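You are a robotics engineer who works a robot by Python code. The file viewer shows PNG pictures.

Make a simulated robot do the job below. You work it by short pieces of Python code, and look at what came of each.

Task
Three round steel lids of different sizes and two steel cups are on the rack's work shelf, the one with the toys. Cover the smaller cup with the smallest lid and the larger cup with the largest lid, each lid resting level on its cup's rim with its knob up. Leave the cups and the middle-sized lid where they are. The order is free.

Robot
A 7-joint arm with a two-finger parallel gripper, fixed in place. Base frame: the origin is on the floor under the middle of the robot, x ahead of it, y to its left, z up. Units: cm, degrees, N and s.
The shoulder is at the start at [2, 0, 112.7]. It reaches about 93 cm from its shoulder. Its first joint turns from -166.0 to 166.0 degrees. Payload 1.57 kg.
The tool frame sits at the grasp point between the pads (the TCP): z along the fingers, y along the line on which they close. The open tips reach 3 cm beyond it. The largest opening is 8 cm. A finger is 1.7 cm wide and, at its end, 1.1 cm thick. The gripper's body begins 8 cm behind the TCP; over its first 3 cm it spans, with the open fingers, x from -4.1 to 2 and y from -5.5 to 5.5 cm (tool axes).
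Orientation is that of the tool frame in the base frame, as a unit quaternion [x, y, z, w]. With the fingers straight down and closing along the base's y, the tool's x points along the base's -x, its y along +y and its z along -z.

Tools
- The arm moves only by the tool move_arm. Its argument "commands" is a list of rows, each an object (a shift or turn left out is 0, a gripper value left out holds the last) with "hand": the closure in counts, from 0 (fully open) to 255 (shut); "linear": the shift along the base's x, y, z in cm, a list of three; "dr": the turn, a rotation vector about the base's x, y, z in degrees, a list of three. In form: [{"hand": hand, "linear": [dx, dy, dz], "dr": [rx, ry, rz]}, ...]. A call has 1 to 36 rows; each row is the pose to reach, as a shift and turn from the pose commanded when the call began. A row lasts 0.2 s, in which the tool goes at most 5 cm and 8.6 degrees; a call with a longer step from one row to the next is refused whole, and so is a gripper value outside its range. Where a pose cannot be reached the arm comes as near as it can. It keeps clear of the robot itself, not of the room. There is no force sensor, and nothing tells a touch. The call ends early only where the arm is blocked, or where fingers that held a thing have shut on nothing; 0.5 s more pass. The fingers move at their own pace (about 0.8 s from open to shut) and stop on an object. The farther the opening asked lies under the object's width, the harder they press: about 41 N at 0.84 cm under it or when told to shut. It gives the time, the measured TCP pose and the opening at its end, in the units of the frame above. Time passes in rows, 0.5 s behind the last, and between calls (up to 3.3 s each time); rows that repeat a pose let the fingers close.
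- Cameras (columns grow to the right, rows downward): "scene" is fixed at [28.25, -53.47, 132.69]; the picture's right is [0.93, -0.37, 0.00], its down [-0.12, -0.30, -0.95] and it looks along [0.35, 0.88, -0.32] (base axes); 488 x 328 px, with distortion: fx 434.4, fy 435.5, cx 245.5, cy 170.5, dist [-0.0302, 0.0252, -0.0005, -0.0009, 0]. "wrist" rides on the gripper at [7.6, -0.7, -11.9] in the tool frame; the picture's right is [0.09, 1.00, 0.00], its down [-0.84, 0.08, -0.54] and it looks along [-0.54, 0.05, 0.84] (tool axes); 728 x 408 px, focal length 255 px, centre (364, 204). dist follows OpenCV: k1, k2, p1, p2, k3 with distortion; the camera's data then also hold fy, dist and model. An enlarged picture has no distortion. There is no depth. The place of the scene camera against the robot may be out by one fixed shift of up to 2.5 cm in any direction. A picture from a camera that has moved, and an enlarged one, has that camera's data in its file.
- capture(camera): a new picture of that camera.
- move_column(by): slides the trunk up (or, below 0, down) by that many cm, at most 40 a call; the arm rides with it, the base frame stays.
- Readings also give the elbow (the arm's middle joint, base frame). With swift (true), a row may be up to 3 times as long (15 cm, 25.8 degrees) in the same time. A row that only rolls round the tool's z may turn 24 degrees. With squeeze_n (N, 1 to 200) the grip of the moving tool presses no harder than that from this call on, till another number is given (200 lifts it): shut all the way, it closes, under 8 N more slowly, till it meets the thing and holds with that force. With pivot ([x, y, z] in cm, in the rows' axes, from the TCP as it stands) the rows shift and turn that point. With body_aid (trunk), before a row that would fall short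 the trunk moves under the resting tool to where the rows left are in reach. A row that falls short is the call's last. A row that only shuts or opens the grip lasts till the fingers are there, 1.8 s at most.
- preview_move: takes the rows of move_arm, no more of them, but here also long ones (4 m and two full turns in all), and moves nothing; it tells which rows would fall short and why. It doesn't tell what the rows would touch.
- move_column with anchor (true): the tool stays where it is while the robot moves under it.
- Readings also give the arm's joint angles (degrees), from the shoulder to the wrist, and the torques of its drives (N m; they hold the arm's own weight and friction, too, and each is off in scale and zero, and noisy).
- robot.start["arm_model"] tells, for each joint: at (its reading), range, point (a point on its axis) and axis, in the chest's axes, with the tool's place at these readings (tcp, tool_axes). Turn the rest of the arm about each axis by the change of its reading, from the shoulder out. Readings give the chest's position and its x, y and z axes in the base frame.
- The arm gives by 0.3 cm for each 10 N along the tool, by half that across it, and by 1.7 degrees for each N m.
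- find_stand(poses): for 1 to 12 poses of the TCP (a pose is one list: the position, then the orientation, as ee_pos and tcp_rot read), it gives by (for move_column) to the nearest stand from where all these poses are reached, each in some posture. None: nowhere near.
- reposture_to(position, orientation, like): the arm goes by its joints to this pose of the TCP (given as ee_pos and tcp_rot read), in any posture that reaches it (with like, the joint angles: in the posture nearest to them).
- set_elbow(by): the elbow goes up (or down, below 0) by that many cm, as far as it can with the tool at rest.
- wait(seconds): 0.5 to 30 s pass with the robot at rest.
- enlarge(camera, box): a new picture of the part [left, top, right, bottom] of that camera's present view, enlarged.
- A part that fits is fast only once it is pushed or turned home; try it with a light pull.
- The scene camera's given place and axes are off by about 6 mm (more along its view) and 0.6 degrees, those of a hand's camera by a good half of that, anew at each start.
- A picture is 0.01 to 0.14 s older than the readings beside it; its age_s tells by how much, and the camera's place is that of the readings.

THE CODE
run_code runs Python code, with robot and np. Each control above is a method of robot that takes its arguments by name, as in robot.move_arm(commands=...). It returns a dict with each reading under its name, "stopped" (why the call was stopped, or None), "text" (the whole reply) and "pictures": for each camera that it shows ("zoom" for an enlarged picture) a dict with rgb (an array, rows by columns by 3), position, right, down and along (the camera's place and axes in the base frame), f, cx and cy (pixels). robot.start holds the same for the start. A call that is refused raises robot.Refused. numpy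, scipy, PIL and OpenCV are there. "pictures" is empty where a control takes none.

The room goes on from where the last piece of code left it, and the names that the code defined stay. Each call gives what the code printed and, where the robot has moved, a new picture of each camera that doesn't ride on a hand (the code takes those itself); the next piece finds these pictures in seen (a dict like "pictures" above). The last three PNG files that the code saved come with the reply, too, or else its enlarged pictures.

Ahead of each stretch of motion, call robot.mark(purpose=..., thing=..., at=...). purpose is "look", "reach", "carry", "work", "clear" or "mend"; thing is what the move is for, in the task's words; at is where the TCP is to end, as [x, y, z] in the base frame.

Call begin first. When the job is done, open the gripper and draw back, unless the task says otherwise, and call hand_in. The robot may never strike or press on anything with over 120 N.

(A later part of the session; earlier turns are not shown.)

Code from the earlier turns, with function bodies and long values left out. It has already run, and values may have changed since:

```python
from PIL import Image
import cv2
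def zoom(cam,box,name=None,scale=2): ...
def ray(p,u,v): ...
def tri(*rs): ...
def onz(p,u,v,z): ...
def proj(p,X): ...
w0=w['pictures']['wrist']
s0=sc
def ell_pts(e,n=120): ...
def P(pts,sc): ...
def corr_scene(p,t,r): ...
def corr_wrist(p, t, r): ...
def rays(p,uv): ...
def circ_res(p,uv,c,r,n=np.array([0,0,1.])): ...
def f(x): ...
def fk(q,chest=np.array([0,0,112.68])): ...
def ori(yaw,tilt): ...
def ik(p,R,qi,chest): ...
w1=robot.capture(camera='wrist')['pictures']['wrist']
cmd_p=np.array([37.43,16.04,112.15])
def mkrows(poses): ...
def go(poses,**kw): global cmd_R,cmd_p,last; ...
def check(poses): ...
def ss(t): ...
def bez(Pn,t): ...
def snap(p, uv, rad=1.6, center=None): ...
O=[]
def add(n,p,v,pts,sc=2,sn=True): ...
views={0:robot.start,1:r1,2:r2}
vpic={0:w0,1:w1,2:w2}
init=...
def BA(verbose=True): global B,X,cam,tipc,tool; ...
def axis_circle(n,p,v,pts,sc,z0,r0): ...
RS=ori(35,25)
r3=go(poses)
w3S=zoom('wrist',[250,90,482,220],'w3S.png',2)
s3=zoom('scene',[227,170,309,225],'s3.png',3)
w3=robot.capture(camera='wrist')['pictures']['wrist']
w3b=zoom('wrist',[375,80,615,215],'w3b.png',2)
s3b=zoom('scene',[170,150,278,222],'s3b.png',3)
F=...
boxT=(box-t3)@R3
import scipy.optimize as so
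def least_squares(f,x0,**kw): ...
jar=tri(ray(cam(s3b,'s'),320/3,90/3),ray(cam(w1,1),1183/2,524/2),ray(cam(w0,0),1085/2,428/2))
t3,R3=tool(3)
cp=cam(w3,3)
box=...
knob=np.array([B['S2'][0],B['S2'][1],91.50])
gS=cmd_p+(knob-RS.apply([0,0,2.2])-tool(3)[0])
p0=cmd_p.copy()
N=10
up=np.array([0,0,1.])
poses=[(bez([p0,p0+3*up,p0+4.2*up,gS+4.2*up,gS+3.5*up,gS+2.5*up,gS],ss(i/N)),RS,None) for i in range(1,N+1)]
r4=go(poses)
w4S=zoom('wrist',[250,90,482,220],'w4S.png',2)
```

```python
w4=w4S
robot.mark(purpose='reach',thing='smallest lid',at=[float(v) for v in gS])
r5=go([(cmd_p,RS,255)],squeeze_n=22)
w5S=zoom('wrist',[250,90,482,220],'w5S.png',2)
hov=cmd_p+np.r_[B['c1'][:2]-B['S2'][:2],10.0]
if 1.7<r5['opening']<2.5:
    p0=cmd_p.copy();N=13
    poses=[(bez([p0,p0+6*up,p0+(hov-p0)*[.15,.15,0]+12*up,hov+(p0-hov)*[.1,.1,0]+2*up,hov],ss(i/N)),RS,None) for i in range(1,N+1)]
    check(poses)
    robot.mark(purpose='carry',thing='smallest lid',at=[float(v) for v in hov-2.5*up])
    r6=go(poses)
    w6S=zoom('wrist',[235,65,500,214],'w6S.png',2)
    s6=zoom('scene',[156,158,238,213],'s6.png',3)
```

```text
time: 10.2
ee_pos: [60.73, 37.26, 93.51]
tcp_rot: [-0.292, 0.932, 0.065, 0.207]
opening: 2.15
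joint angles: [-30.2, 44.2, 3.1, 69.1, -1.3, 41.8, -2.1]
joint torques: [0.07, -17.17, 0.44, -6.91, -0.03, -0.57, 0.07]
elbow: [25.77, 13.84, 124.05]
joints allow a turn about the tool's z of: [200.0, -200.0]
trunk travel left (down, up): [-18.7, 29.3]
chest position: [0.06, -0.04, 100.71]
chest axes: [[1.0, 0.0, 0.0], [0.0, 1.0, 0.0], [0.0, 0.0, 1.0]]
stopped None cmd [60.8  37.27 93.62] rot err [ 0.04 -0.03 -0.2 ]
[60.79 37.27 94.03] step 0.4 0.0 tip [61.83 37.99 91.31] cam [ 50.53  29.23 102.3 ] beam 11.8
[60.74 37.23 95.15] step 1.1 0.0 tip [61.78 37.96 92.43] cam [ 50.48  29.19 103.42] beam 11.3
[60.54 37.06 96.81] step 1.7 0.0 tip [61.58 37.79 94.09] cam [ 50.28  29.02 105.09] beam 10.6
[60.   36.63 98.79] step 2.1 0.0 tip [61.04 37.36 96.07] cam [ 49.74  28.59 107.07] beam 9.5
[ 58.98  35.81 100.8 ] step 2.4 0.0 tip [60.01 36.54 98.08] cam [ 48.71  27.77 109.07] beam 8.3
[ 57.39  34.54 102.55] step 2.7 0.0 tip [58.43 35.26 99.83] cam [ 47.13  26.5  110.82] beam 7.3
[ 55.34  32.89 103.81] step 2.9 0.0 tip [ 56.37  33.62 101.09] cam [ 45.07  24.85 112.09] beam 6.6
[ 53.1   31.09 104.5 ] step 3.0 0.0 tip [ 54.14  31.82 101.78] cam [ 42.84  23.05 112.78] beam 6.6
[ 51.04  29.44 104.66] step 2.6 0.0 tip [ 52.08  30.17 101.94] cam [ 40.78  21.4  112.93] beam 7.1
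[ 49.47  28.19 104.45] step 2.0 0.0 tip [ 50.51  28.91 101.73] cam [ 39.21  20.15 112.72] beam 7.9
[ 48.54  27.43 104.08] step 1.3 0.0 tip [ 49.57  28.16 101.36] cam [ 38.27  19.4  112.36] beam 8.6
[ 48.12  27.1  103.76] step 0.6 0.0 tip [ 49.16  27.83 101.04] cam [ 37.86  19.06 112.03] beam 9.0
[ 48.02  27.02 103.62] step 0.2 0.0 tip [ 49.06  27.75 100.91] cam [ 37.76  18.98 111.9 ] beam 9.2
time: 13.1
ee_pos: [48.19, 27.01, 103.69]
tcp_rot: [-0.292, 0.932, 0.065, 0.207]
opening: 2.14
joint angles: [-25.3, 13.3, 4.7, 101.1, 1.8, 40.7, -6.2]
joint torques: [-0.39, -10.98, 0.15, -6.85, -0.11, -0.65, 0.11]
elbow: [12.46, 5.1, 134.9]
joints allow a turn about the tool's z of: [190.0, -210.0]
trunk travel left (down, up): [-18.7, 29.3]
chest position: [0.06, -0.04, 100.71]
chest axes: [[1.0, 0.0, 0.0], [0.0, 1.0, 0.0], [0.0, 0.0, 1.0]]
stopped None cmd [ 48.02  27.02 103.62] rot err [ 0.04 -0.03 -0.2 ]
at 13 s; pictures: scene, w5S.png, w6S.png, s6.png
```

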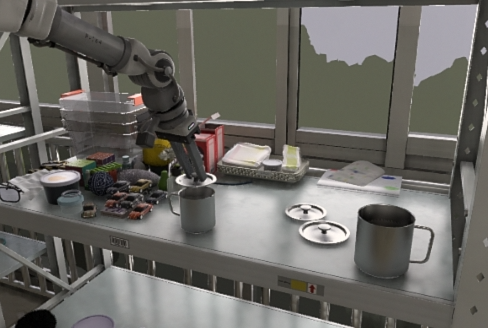

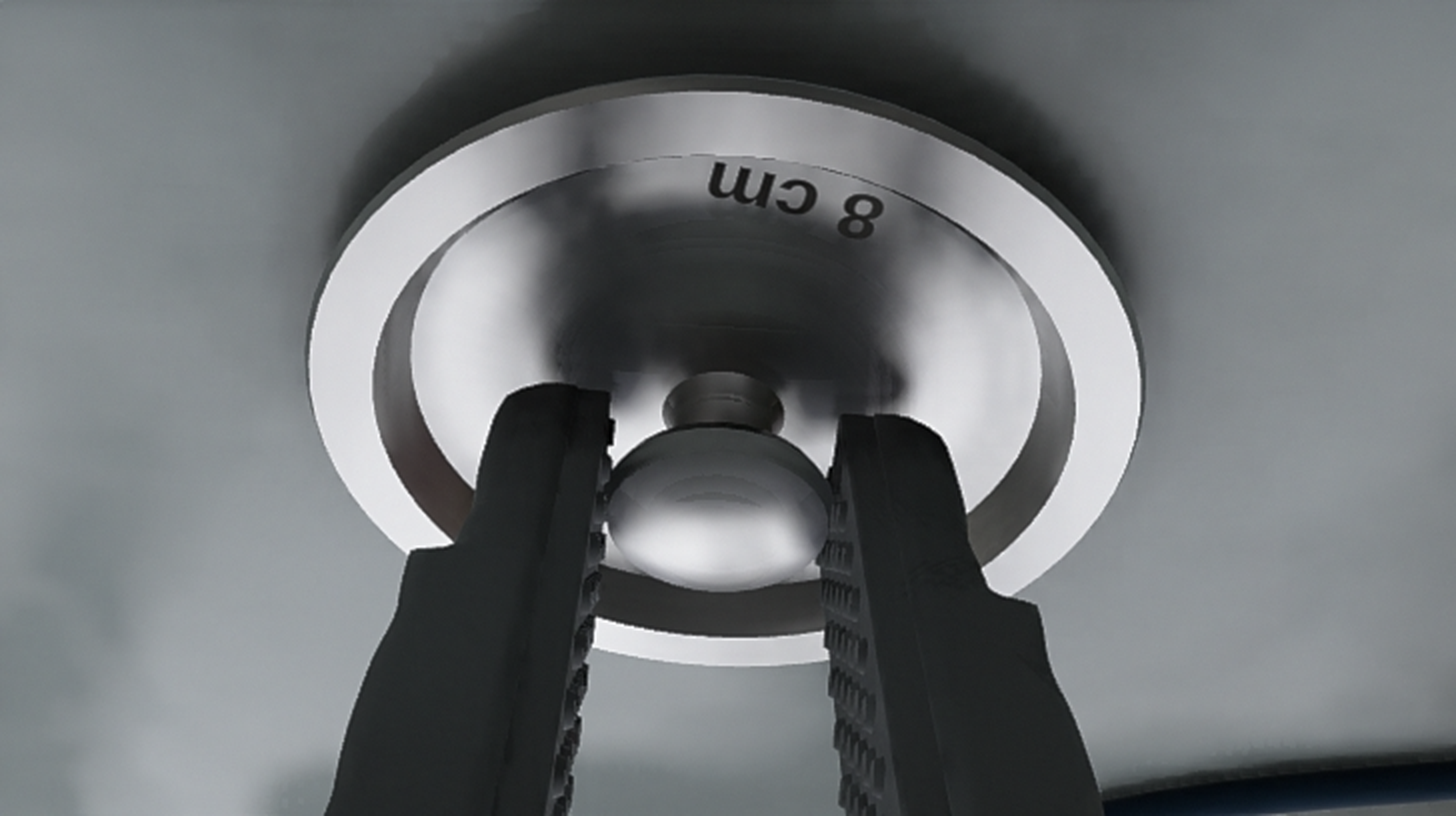

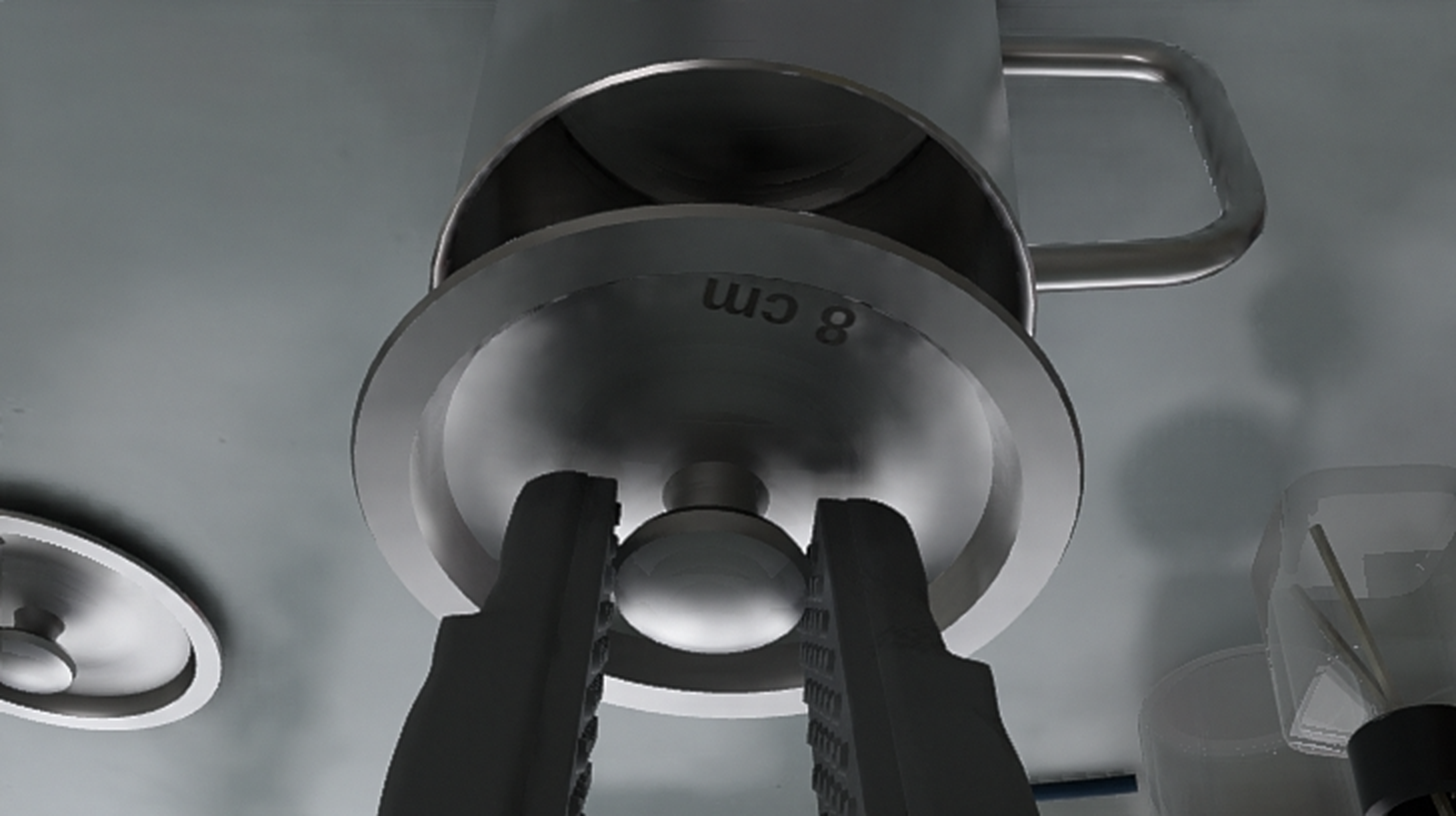

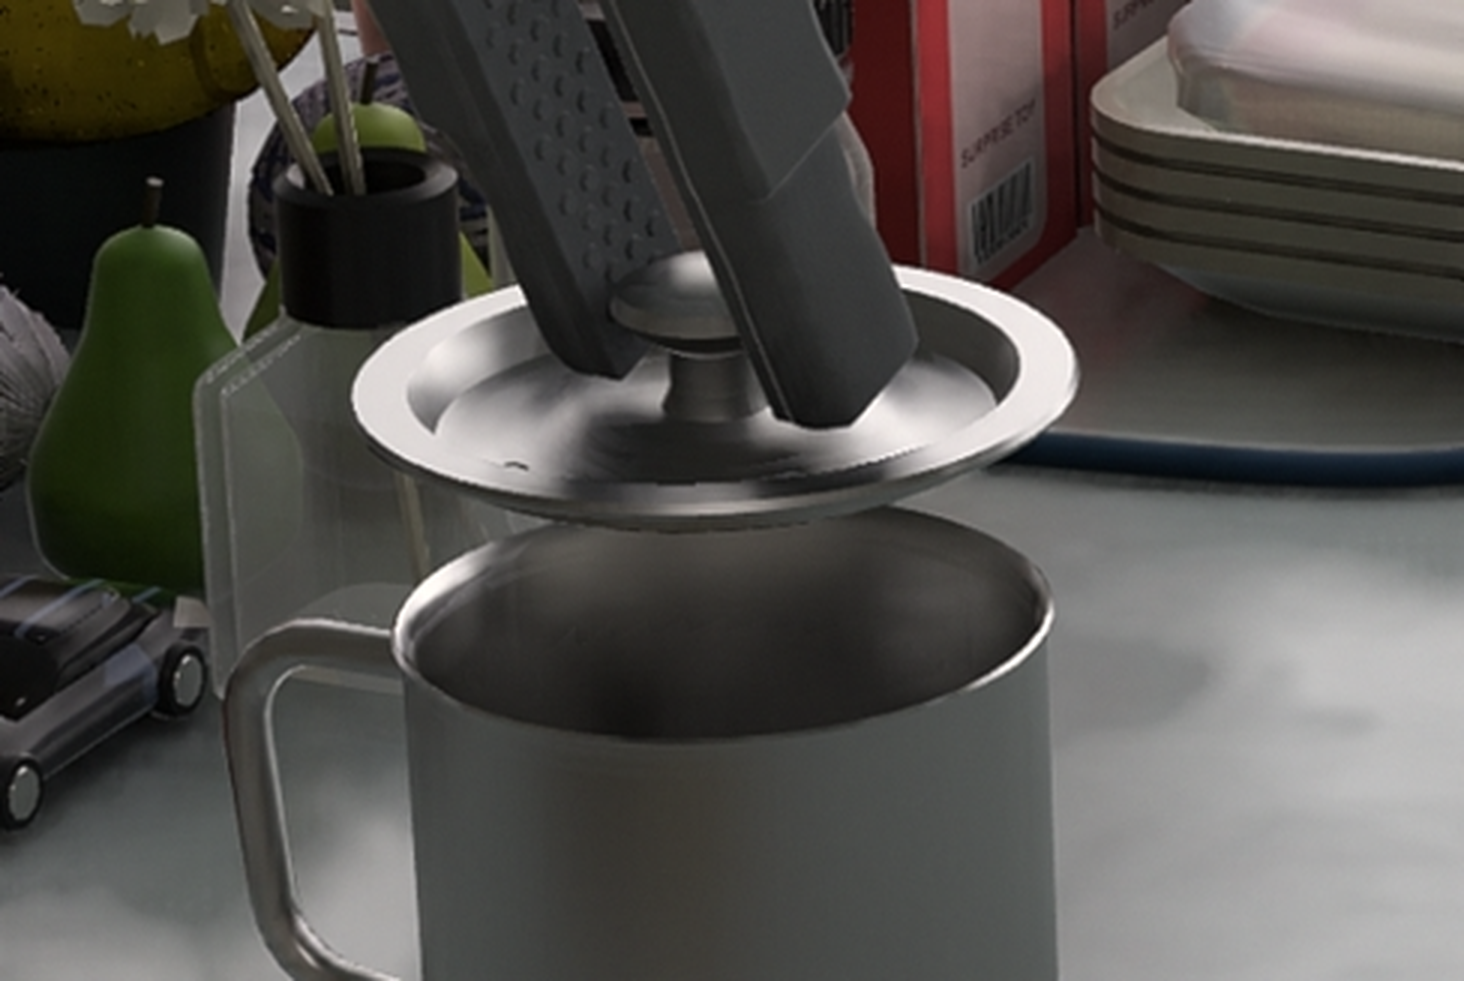

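```python
# drop the single-view large cup from the fit for now
c2obs=[o for o in O if o[0]=='c2']
def least_squares(f,x0,**kw):
    if 'loss' in kw: x0=so.least_squares(f,x0).x
    return so.least_squares(f,x0,**kw)
views[4]=r4;vpic[4]=w4S;views[6]=r6;vpic[6]=w6S
add('S2',w4S,4,[(307,370),(345,245),(480,135),(700,90),(900,120),(1060,218),(1139,390),(1115,485),(1060,555),(840,655),(720,666),(580,649),(350,490)])
init['S3']=[48.7,27.6,100.5,4.16]
add('S3',w6S,6,[(355,455),(390,350),(520,251),(700,219),(880,248),(1010,332),(1079,470),(1050,570),(980,636),(780,715),(640,713),(410,583)])
add('S3',s6,'s',[(353,398),(410,326),(510,287),(920,268),(1020,300),(1078,368),(1010,440),(880,485),(700,503),(520,487),(410,453)],3)
add('c1',w6S,6,[(431,275),(450,205),(510,131),(610,77),(720,59),(830,73),(930,119),(1000,190),(1032,260),(1037,315)],sn=False)
add('c1',s6,'s',[(391,635),(425,578),(510,534),(920,513),(1010,548),(1055,605),(1010,670),(880,723),(700,745),(520,724),(425,685)],3,sn=False)
BA()
def overlay(p,v,circs,name,sc=2):
    im=cv2.resize(p['rgb'],None,fx=sc,fy=sc,interpolation=cv2.INTER_CUBIC);a=np.linspace(0,2*np.pi,90,endpoint=False)
    for c in circs:
        for u in (proj(cam(p,v),c[:3]+c[3]*np.c_[np.cos(a),np.sin(a),0*a])+.5)*sc-.5:
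            cv2.circle(im,(int(round(u[0])),int(round(u[1]))),1,(255,0,0),-1)
    Image.fromarray(im).save(name)
overlay(w6S,6,[B['S3'],B['c1']],'o1.png');overlay(s6,'s',[B['S3'],B['c1']],'o2.png',3)
def tiltfit(n):
    oo=[o for o in O if o[0]==n]
    def g(y):
        nn=np.r_[np.radians(y[3:5]),1];nn/=np.linalg.norm(nn)
        return np.concatenate([circ_res(cam(p,v),uv,y[:3],y[5],nn) for _,p,v,uv in oo])
    return so.least_squares(g,np.r_[B[n][:3],0,0,B[n][3]]).x
print(B['c1']-B['S3'],tiltfit('S3'),tiltfit('S2'))
```

```text
cost 505.00264733083714 scene [-0.8  -0.87 -0.83 -0.38  0.57 -0.13] wrist [ 0.07  0.7   0.04 -0.45 -0.19 -0.4 ] tip [0.83 0.08 2.96]
0 [ 0.04  0.06 -0.05  0.01  0.01  0.04] [ 37.35  16.07 124.12]
1 [ 0.1   0.01  0.08  0.03 -0.   -0.06] [ 37.32  16.02 112.19]
2 [ 0.01 -0.06 -0.02 -0.06 -0.04  0.  ] [65.11 30.27 98.4 ]
3 [ 0.07 -0.03  0.14  0.01 -0.11  0.  ] [66.11 31.56 93.54]
4 [-0.05  0.09 -0.06  0.01  0.05  0.02] [60.73 37.28 93.41]
6 [ 0.04 -0.03  0.08  0.01 -0.02 -0.01] [ 48.03  27.01 103.62]
S [66.87 31.85 90.54  4.15] [0.06 0.06 0.11 0.01]
M [72.98 24.23 90.63  4.65] [0.07 0.06 0.11 0.01]
L [71.64 14.2  90.65  5.2 ] [0.08 0.06 0.11 0.01]
c1 [48.7  27.59 97.75  3.84] [0.04 0.04 0.1  0.01]
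c2 [ 10.37 -73.95 141.4    4.88] [71.19 81.56 49.42  0.1 ]
S2 [61.45 37.77 90.55  4.15] [0.07 0.08 0.11 0.02]
S3 [ 48.7   27.48 100.79   4.13] [0.05 0.05 0.1  0.02]
[('S', 's', 1.4), ('S', 0, 0.4), ('M', 's', 1.3), ('M', 0, 1.3), ('L', 's', 1.4), ('L', 0, 0.5), ('c1', 's', 0.5), ('c1', 0, 0.7), ('c2', 's', 30.0), ('S', 1, 1.0), ('c1', 1, 0.9), ('S', 2, 0.9), ('M', 2, 1.8), ('L', 2, 2.5), ('S2', 3, 1.0), ('S2', 's', 0.9), ('M', 3, 2.8), ('S2', 4, 0.8), ('S3', 6, 1.4), ('S3', 's', 0.7), ('c1', 6, 0.3), ('c1', 's', 0.6)]
[[ 0.1  -0.21 -0.14 -0.19 -0.02  0.15 -0.44 -0.31  0.34  1.35  0.65 -0.48
   0.29 -0.15  0.22 -0.44]
 [-0.22 -0.19 -0.46  0.31 -0.05 -0.2   0.05 -0.72 -0.08 -0.4   0.07  0.32
  -0.13  0.15 -0.07 -0.33]]
[-0.01  0.1  -3.04 -0.28] [ 48.7   27.48 100.79   0.15   0.1    4.13] [61.45 37.77 90.56 -0.2   0.    4.15]
at 13 s; pictures: o1.png, o2.png
```

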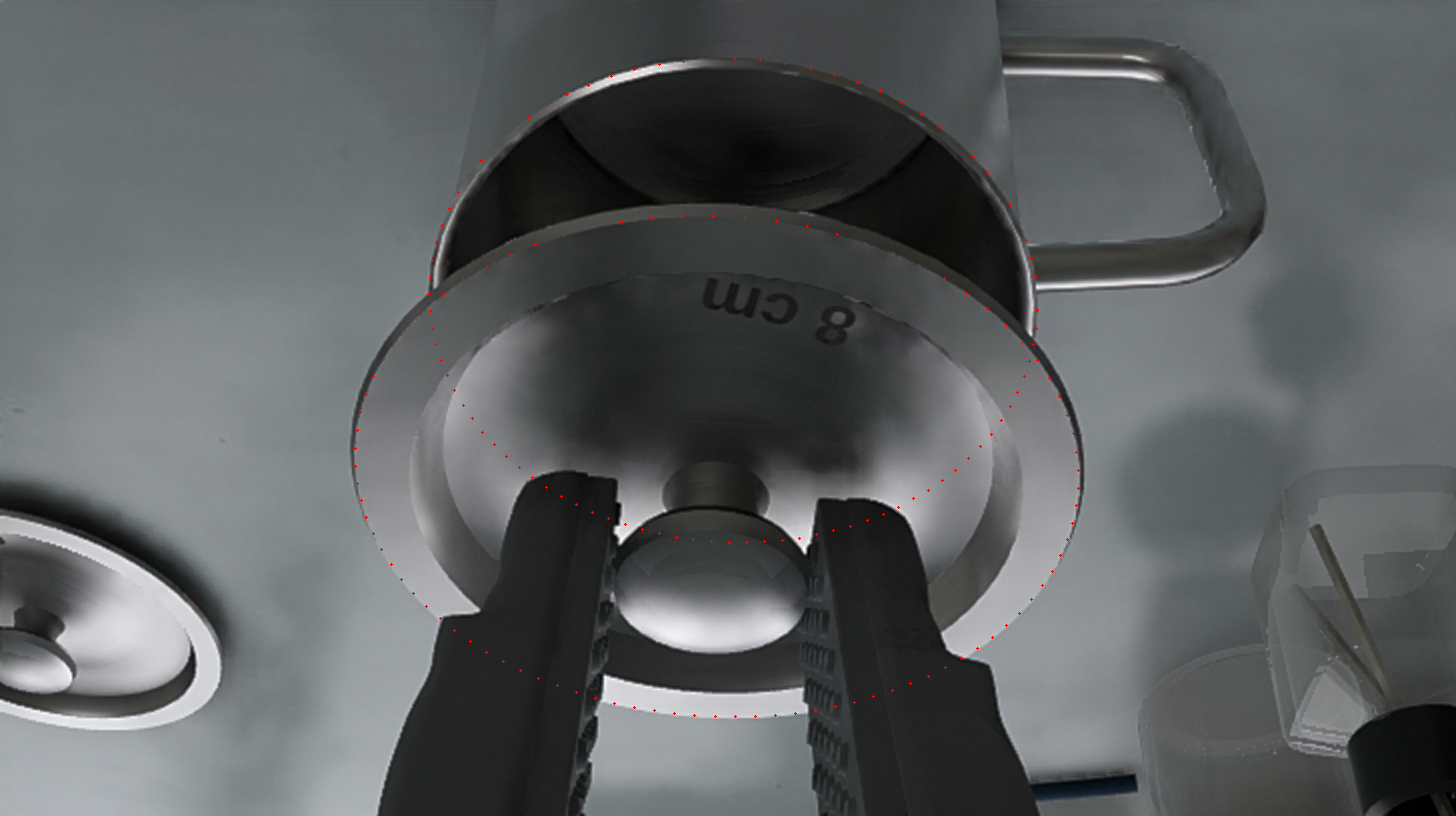

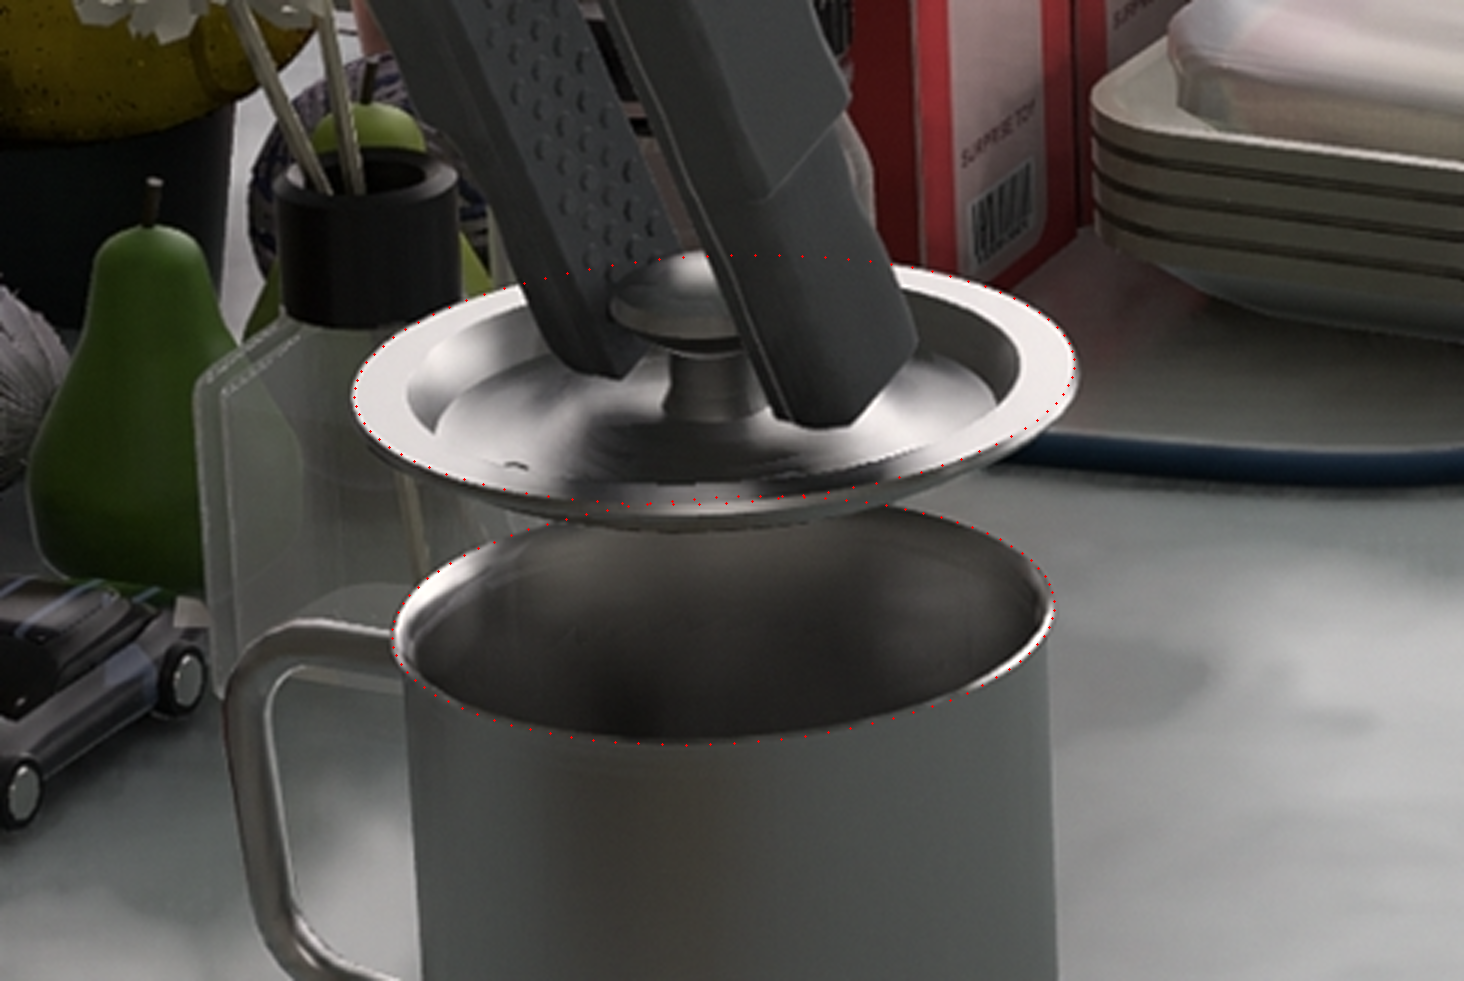

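```python
p0=cmd_p.copy();tgt=p0+[0,0.09,-2.8];N=5
robot.mark(purpose='carry',thing='smallest lid',at=[float(v) for v in tgt])
r7=go([(bez([p0,[tgt[0],tgt[1],p0[2]-1.8],tgt],ss(i/N)),RS,None) for i in range(1,N+1)])
w7S=zoom('wrist',[235,65,500,214],'w7S.png',2)
s7=zoom('scene',[156,158,238,213],'s7.png',3)
overlay(s7,'s',[B['c1'],B['c1']+[0,0,.22,.3]],'s7.png',3)
```

```text
time: 14.4
ee_pos: [48.14, 27.19, 101.17]
tcp_rot: [-0.293, 0.931, 0.064, 0.209]
opening: 2.15
joint angles: [-25.5, 14.7, 4.7, 103.8, 1.4, 36.4, -6.1]
joint torques: [-0.17, -8.27, -0.31, -4.3, -0.06, 0.03, 0.16]
elbow: [13.22, 5.57, 134.89]
joints allow a turn about the tool's z of: [220.0, -210.0]
trunk travel left (down, up): [-18.7, 29.3]
chest position: [0.04, -0.05, 100.72]
chest axes: [[1.0, 0.0, 0.0003], [0.0, 1.0, 0.0001], [-0.0003, -0.0001, 1.0]]
stopped None cmd [ 48.02  27.11 100.82] rot err [-0.01 -0.31 -0.1 ]
at 14 s; pictures: scene, w7S.png, s7.png
```

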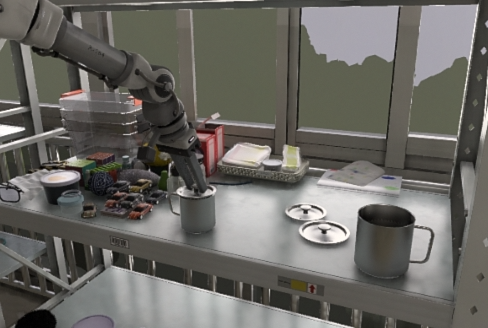

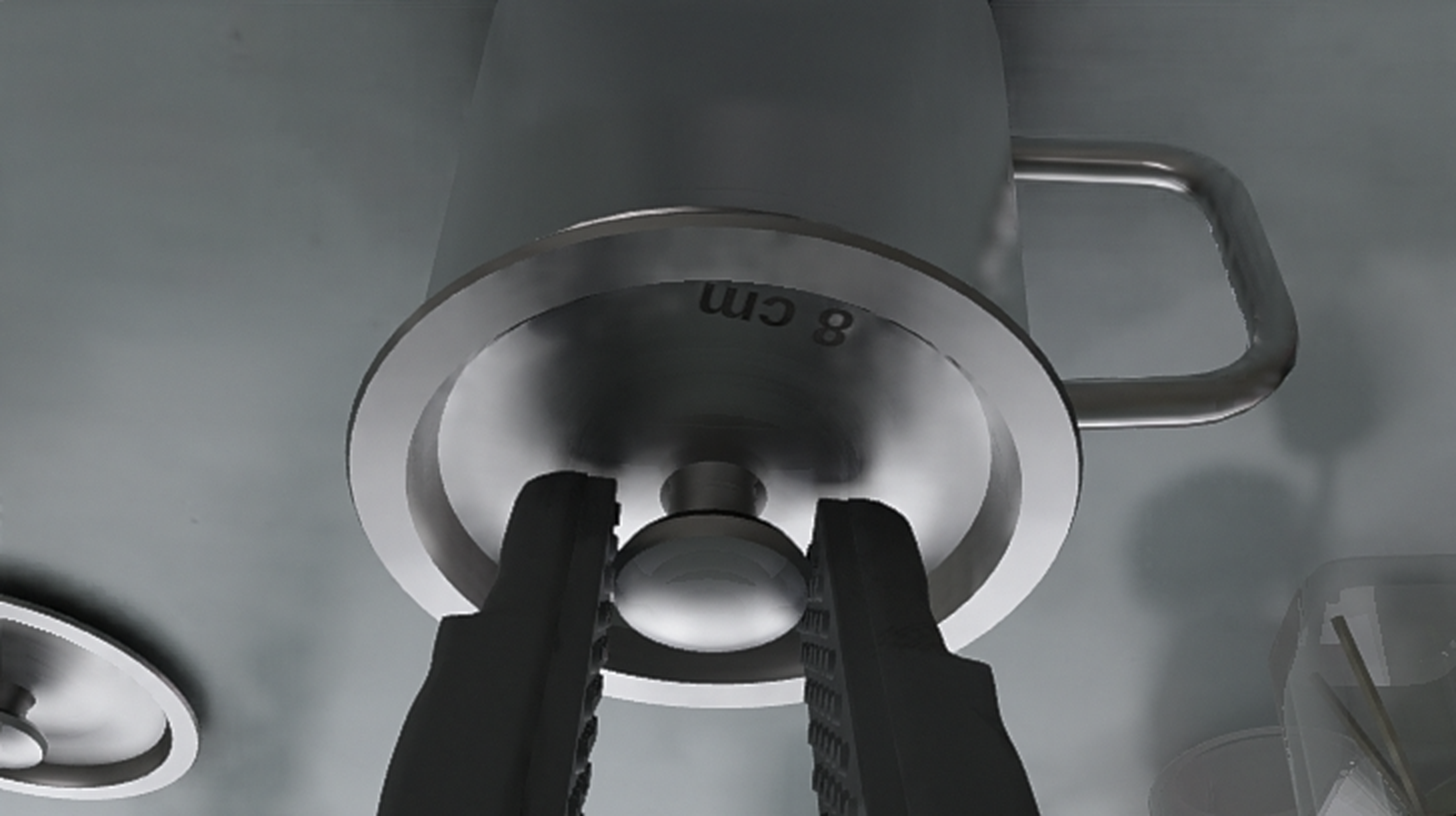

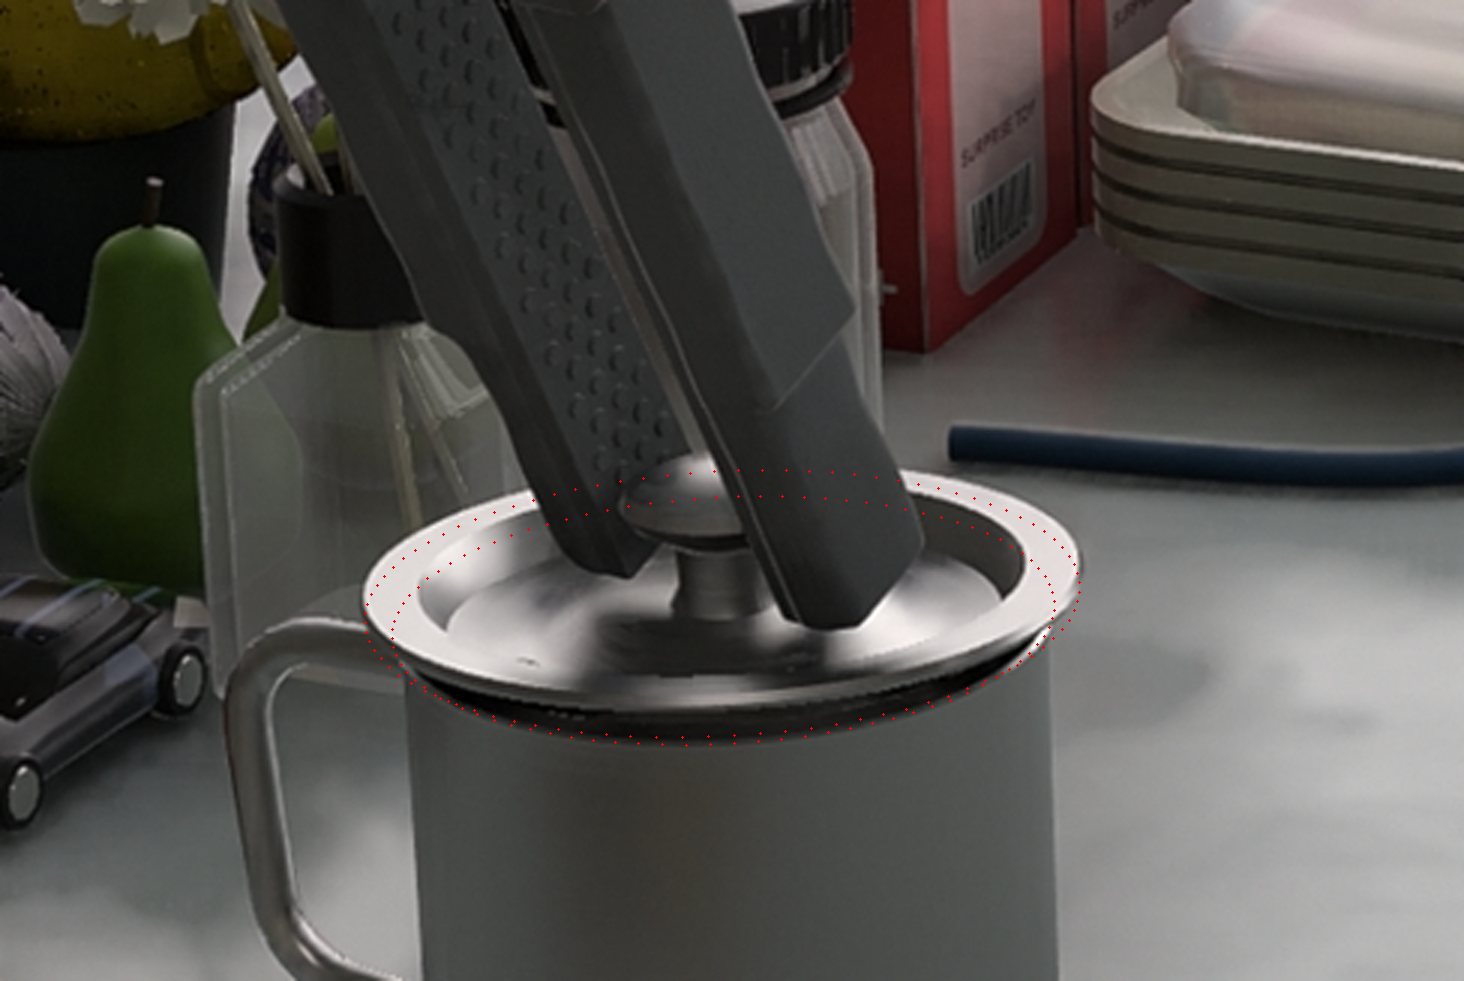

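```python
O=[o for o in O if o[0]!='c2']
init['c2']=[75.4,0.6,99.4,4.88]
for n in B:
    if n!='c2': init[n]=list(B[n])
O+=c2obs
views[7]=r7;vpic[7]=w7S
init['S4']=[48.7,27.6,98.3,4.15]
add('S4',w7S,7,[(350,455),(385,357),(520,257),(700,226),(880,255),(1010,338),(1079,470),(1050,570),(980,633),(780,705),(640,704),(410,586)])
add('S4',s7,'s',[(364,598),(420,529),(520,493),(920,474),(1020,504),(1081,570),(1010,640),(880,682),(700,701),(520,685),(420,650)],3)
F+=[(s7,'s',7,1,1,P([(628,579)],3)),(s6,'s',6,1,1,P([(620,379)],3))]
BA()
print(B['c1'],tiltfit('S4'))
def wrench(ra,rb,pt):
    q=np.array(rb['joint angles']);ch=np.array(rb['chest position']);_,t0,Ra=fk(q,ch);loc=Ra.T@(pt-t0);J=[]
    for i in range(7):
        dq=q.copy();dq[i]+=.01;_,t,Rb=fk(dq,ch)
        J.append((t+Rb@loc-pt)/100/np.radians(.01))
    dt=np.array(rb['joint torques'])-ra['joint torques']
    s=np.linalg.lstsq(np.array(J),-dt,rcond=None);return s[0],np.array(J)@s[0]+dt
print(wrench(r6,r7,B['c1'][:3]))
z=zoom('scene',[170,178,226,215],'s7b.png',3)
z=zoom('wrist',[300,85,430,158],'w7b.png',2)
```

```text
cost 1172.1913672915664 scene [-0.84 -0.83 -0.93 -0.32  0.53 -0.17] wrist [ 0.06  0.68  0.03 -0.51 -0.16 -0.35] tip [0.82 0.08 2.96]
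0 [ 0.04  0.05 -0.06  0.01  0.03  0.04] [ 37.35  16.06 124.1 ]
1 [ 0.11  0.02  0.07  0.02  0.01 -0.06] [ 37.33  16.02 112.18]
2 [ 0.02 -0.05  0.01 -0.08 -0.05 -0.01] [65.12 30.28 98.43]
3 [ 0.08 -0.02  0.17  0.   -0.12  0.  ] [66.12 31.57 93.57]
4 [-0.03  0.09 -0.03  0.01  0.05  0.02] [60.74 37.29 93.44]
6 [ 0.06 -0.03  0.1   0.01 -0.03 -0.01] [ 48.05  27.02 103.64]
7 [-0.01  0.04 -0.07  0.09  0.    0.02] [ 47.91  27.03 101.13]
S [66.88 31.85 90.58  4.15] [0.06 0.06 0.1  0.01]
M [72.98 24.24 90.66  4.65] [0.07 0.06 0.1  0.01]
L [71.63 14.21 90.68  5.19] [0.08 0.06 0.1  0.01]
c1 [48.71 27.59 97.77  3.84] [0.04 0.04 0.1  0.01]
c2 [ 24.31 -57.82 131.68   4.88] [ 97.2  111.29  65.86   0.1 ]
S2 [61.46 37.77 90.59  4.15] [0.07 0.08 0.11 0.02]
S3 [ 48.72  27.49 100.81   4.13] [0.05 0.05 0.1  0.02]
S4 [51.58 29.76 95.01  5.32] [0.11 0.12 0.14 0.05]
[('S', 's', 1.4), ('S', 0, 0.4), ('M', 's', 1.4), ('M', 0, 1.4), ('L', 's', 1.4), ('L', 0, 0.5), ('c1', 's', 0.5), ('c1', 0, 0.7), ('S', 1, 0.9), ('c1', 1, 0.9), ('S', 2, 0.9), ('M', 2, 1.8), ('L', 2, 2.5), ('S2', 3, 1.0), ('S2', 's', 0.9), ('M', 3, 2.7), ('S2', 4, 0.8), ('S3', 6, 1.3), ('S3', 's', 0.6), ('c1', 6, 0.3), ('c1', 's', 0.5), ('c2', 's', 29.9), ('S4', 7, 2.2), ('S4', 's', 34.8)]
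[[ 0.09 -0.35 -0.13 -0.3  -0.03  0.01 -0.35 -0.26  0.42  1.34  0.57 -0.42
   0.31 -0.1   0.21 -0.57 -1.9   0.38]
 [-0.01 -0.14 -0.37  0.25  0.15 -0.1   0.03 -0.66 -0.18 -0.46  0.08  0.4
   0.02  0.16  0.11 -0.23  0.74 -0.01]]
[48.71 27.59 97.77  3.84] [51.46 29.8  95.01  3.48  5.8   5.6 ]
(array([0.66, 1.  , 5.02]), array([-0.06, -0.03, -0.12,  0.06,  0.18, -0.09,  0.06]))
at 14 s; pictures: s7b.png, w7b.png
```

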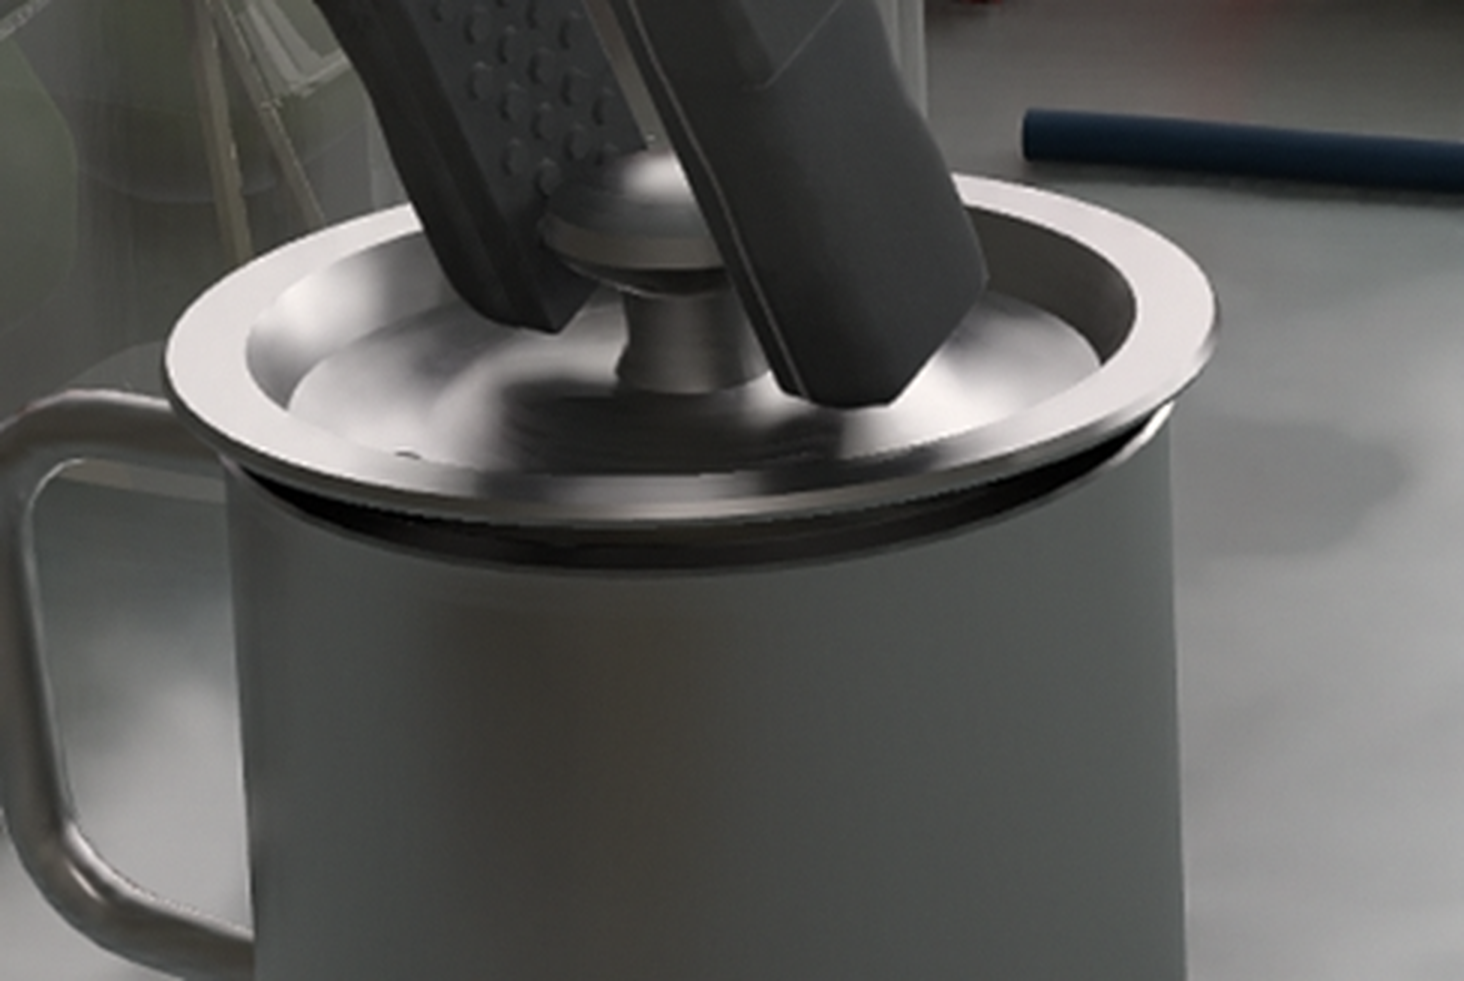

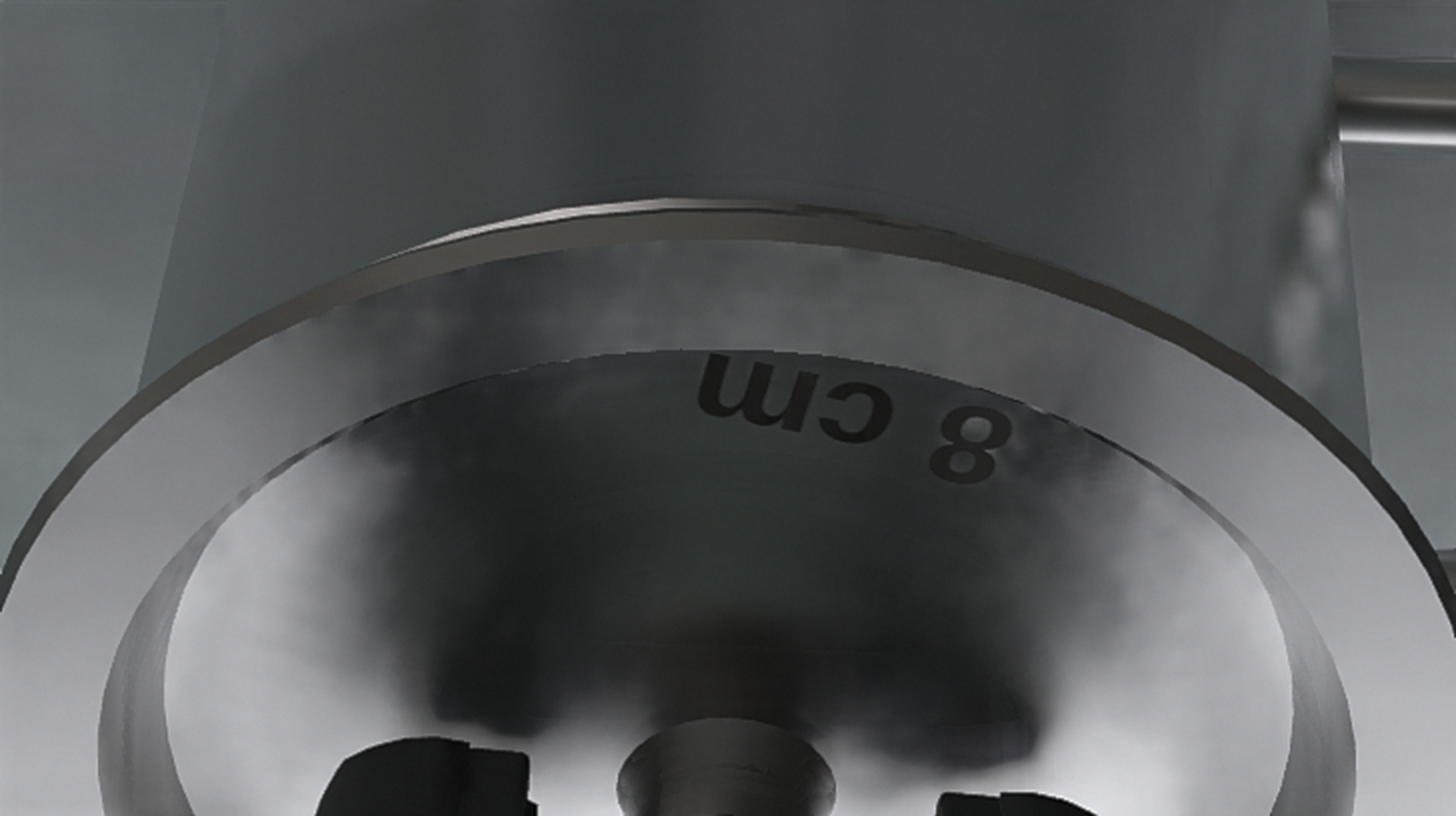

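```python
warm=np.array([-0.8,-0.87,-0.83,-0.38,0.57,-0.13,0.07,0.7,0.04,-0.45,-0.19,-0.4])
def least_squares(f,x0,**kw):
    if 'loss' in kw:
        x0=x0.copy();x0[:12]=warm
        s=so.least_squares(lambda d:f(x0+d),np.zeros(len(x0)),**kw);s.x=s.x+x0;return s
    return so.least_squares(f,x0,**kw)
BA()
print(B['c1'],tiltfit('S4'),tiltfit('S3'))
# cup's inner rim edge and the plug's lower edge
print('cup inner',axis_circle('c1',w6S,6,[(446,268),(470,205),(540,126),(640,79),(720,69),(850,90),(950,150),(1005,225),(1022,290)],2,0,3.7))
print('plug bottom',axis_circle('S3',s6,'s',[(600,526),(700,531),(800,525),(860,514),(540,515)],3,-.7,3.4))
print('flange bottom',axis_circle('S3',w6S,6,[(700,204),(520,236),(880,233)],2,-.2,4.15))
```

```text
cost 163.66407801840523 scene [-0.82 -0.98 -0.97 -0.28  0.53 -0.13] wrist [ 0.06  0.66  0.05 -0.53 -0.16 -0.36] tip [0.83 0.09 2.97]
0 [ 0.02  0.05 -0.05  0.01  0.03  0.04] [ 37.33  16.06 124.11]
1 [ 0.1   0.02  0.07  0.02  0.01 -0.05] [ 37.31  16.02 112.17]
2 [ 0.01 -0.05  0.01 -0.08 -0.04 -0.  ] [65.12 30.27 98.43]
3 [ 0.08 -0.02  0.17  0.   -0.1   0.  ] [66.11 31.57 93.57]
4 [-0.04  0.09 -0.03  0.01  0.05  0.02] [60.74 37.29 93.44]
6 [ 0.04 -0.03  0.1   0.01 -0.02 -0.01] [ 48.02  27.01 103.64]
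7 [ 0.06  0.04 -0.07  0.09 -0.03 -0.  ] [ 47.99  27.03 101.13]
S [66.89 31.86 90.55  4.16] [0.06 0.06 0.1  0.01]
M [73.   24.24 90.63  4.65] [0.07 0.06 0.1  0.01]
L [71.66 14.2  90.63  5.2 ] [0.07 0.06 0.1  0.01]
c1 [48.71 27.6  97.74  3.85] [0.04 0.04 0.09 0.01]
c2 [75.44  0.62 99.44  4.89] [1.03 1.17 0.69 0.1 ]
S2 [61.46 37.77 90.57  4.15] [0.07 0.08 0.11 0.02]
S3 [ 48.71  27.49 100.78   4.13] [0.05 0.05 0.09 0.02]
S4 [48.7  27.47 98.3   4.07] [0.05 0.09 0.1  0.02]
[('S', 's', 1.5), ('S', 0, 0.4), ('M', 's', 1.4), ('M', 0, 1.3), ('L', 's', 1.4), ('L', 0, 0.5), ('c1', 's', 0.5), ('c1', 0, 0.7), ('S', 1, 0.9), ('c1', 1, 0.9), ('S', 2, 0.9), ('M', 2, 1.8), ('L', 2, 2.5), ('S2', 3, 1.0), ('S2', 's', 0.9), ('M', 3, 2.7), ('S2', 4, 0.8), ('S3', 6, 1.3), ('S3', 's', 0.6), ('c1', 6, 0.3), ('c1', 's', 0.5), ('c2', 's', 0.4), ('S4', 7, 2.2), ('S4', 's', 2.0)]
[[ 0.05 -0.14 -0.16 -0.15 -0.05  0.21 -0.5  -0.35  0.25  1.17  0.57 -0.56
   0.24 -0.23  0.2  -0.38  0.3   0.13]
 [-0.15 -0.25 -0.34  0.3  -0.   -0.23  0.07 -0.68 -0.17 -0.43  0.04  0.39
  -0.05  0.14 -0.04 -0.35  0.02 -0.04]]
[48.71 27.6  97.74  3.85] [48.73 27.51 98.27  0.84  1.77  4.14] [ 48.71  27.48 100.78   0.12   0.01   4.13]
cup inner (array([-0.1 ,  3.67]), np.float64(1.2707548945311402))
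plug bottom (array([-0.77,  3.05]), np.float64(0.8978101335948093))
flange bottom (array([0.07, 4.31]), np.float64(0.5584221263440515))
at 14 s; pictures: none, as the robot has not moved
```

```python
q=cam(w7S,7)
for uv in [(497,3),(462,150),(428,295),(1003,65),(1020,240),(1027,325)]:
    o,d=ray(q,*P([uv],2)[0]);d2=d[:2]/np.linalg.norm(d[:2]);c=B['c1'][:2]-o[:2];print(uv,round(d2[0]*c[1]-d2[1]*c[0],3))
p0=cmd_p.copy();sh=np.array([0.04,0.15,0])
robot.mark(purpose='mend',thing='smallest lid',at=[float(v) for v in p0+sh])
r8=go([(p0+0.3*up+0.3*sh,RS,None),(p0+0.32*up+sh,RS,None),(p0+0.12*up+sh,RS,None),(p0+sh,RS,None)])
print(wrench(r6,r8,B['c1'][:3]))
w8S=zoom('wrist',[235,65,500,214],'w8S.png',2)
s8=zoom('scene',[170,178,226,215],'s8.png',3)
```

```text
(497, 3) 3.748
(462, 150) 3.771
(428, 295) 3.784
(1003, 65) -3.731
(1020, 240) -3.718
(1027, 325) -3.699
time: 15.5
ee_pos: [48.13, 27.21, 101.06]
tcp_rot: [-0.292, 0.931, 0.067, 0.207]
opening: 2.15
joint angles: [-25.3, 14.9, 5.0, 103.7, 1.9, 36.5, -6.3]
joint torques: [0.66, -9.04, 0.15, -6.28, -0.12, -0.4, 0.01]
elbow: [13.14, 5.65, 134.55]
joints allow a turn about the tool's z of: [220.0, -210.0]
trunk travel left (down, up): [-18.7, 29.3]
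chest position: [0.05, -0.05, 100.71]
chest axes: [[1.0, 0.0, 0.0002], [0.0, 1.0, 0.0001], [-0.0002, -0.0001, 1.0]]
stopped None cmd [ 48.06  27.26 100.82] rot err [ 0.26  0.01 -0.12]
(array([-1.98, -0.12,  3.47]), array([ 0.56,  0.12,  0.52, -0.22,  0.15,  0.32, -0.09]))
at 16 s; pictures: scene, w8S.png, s8.png
```

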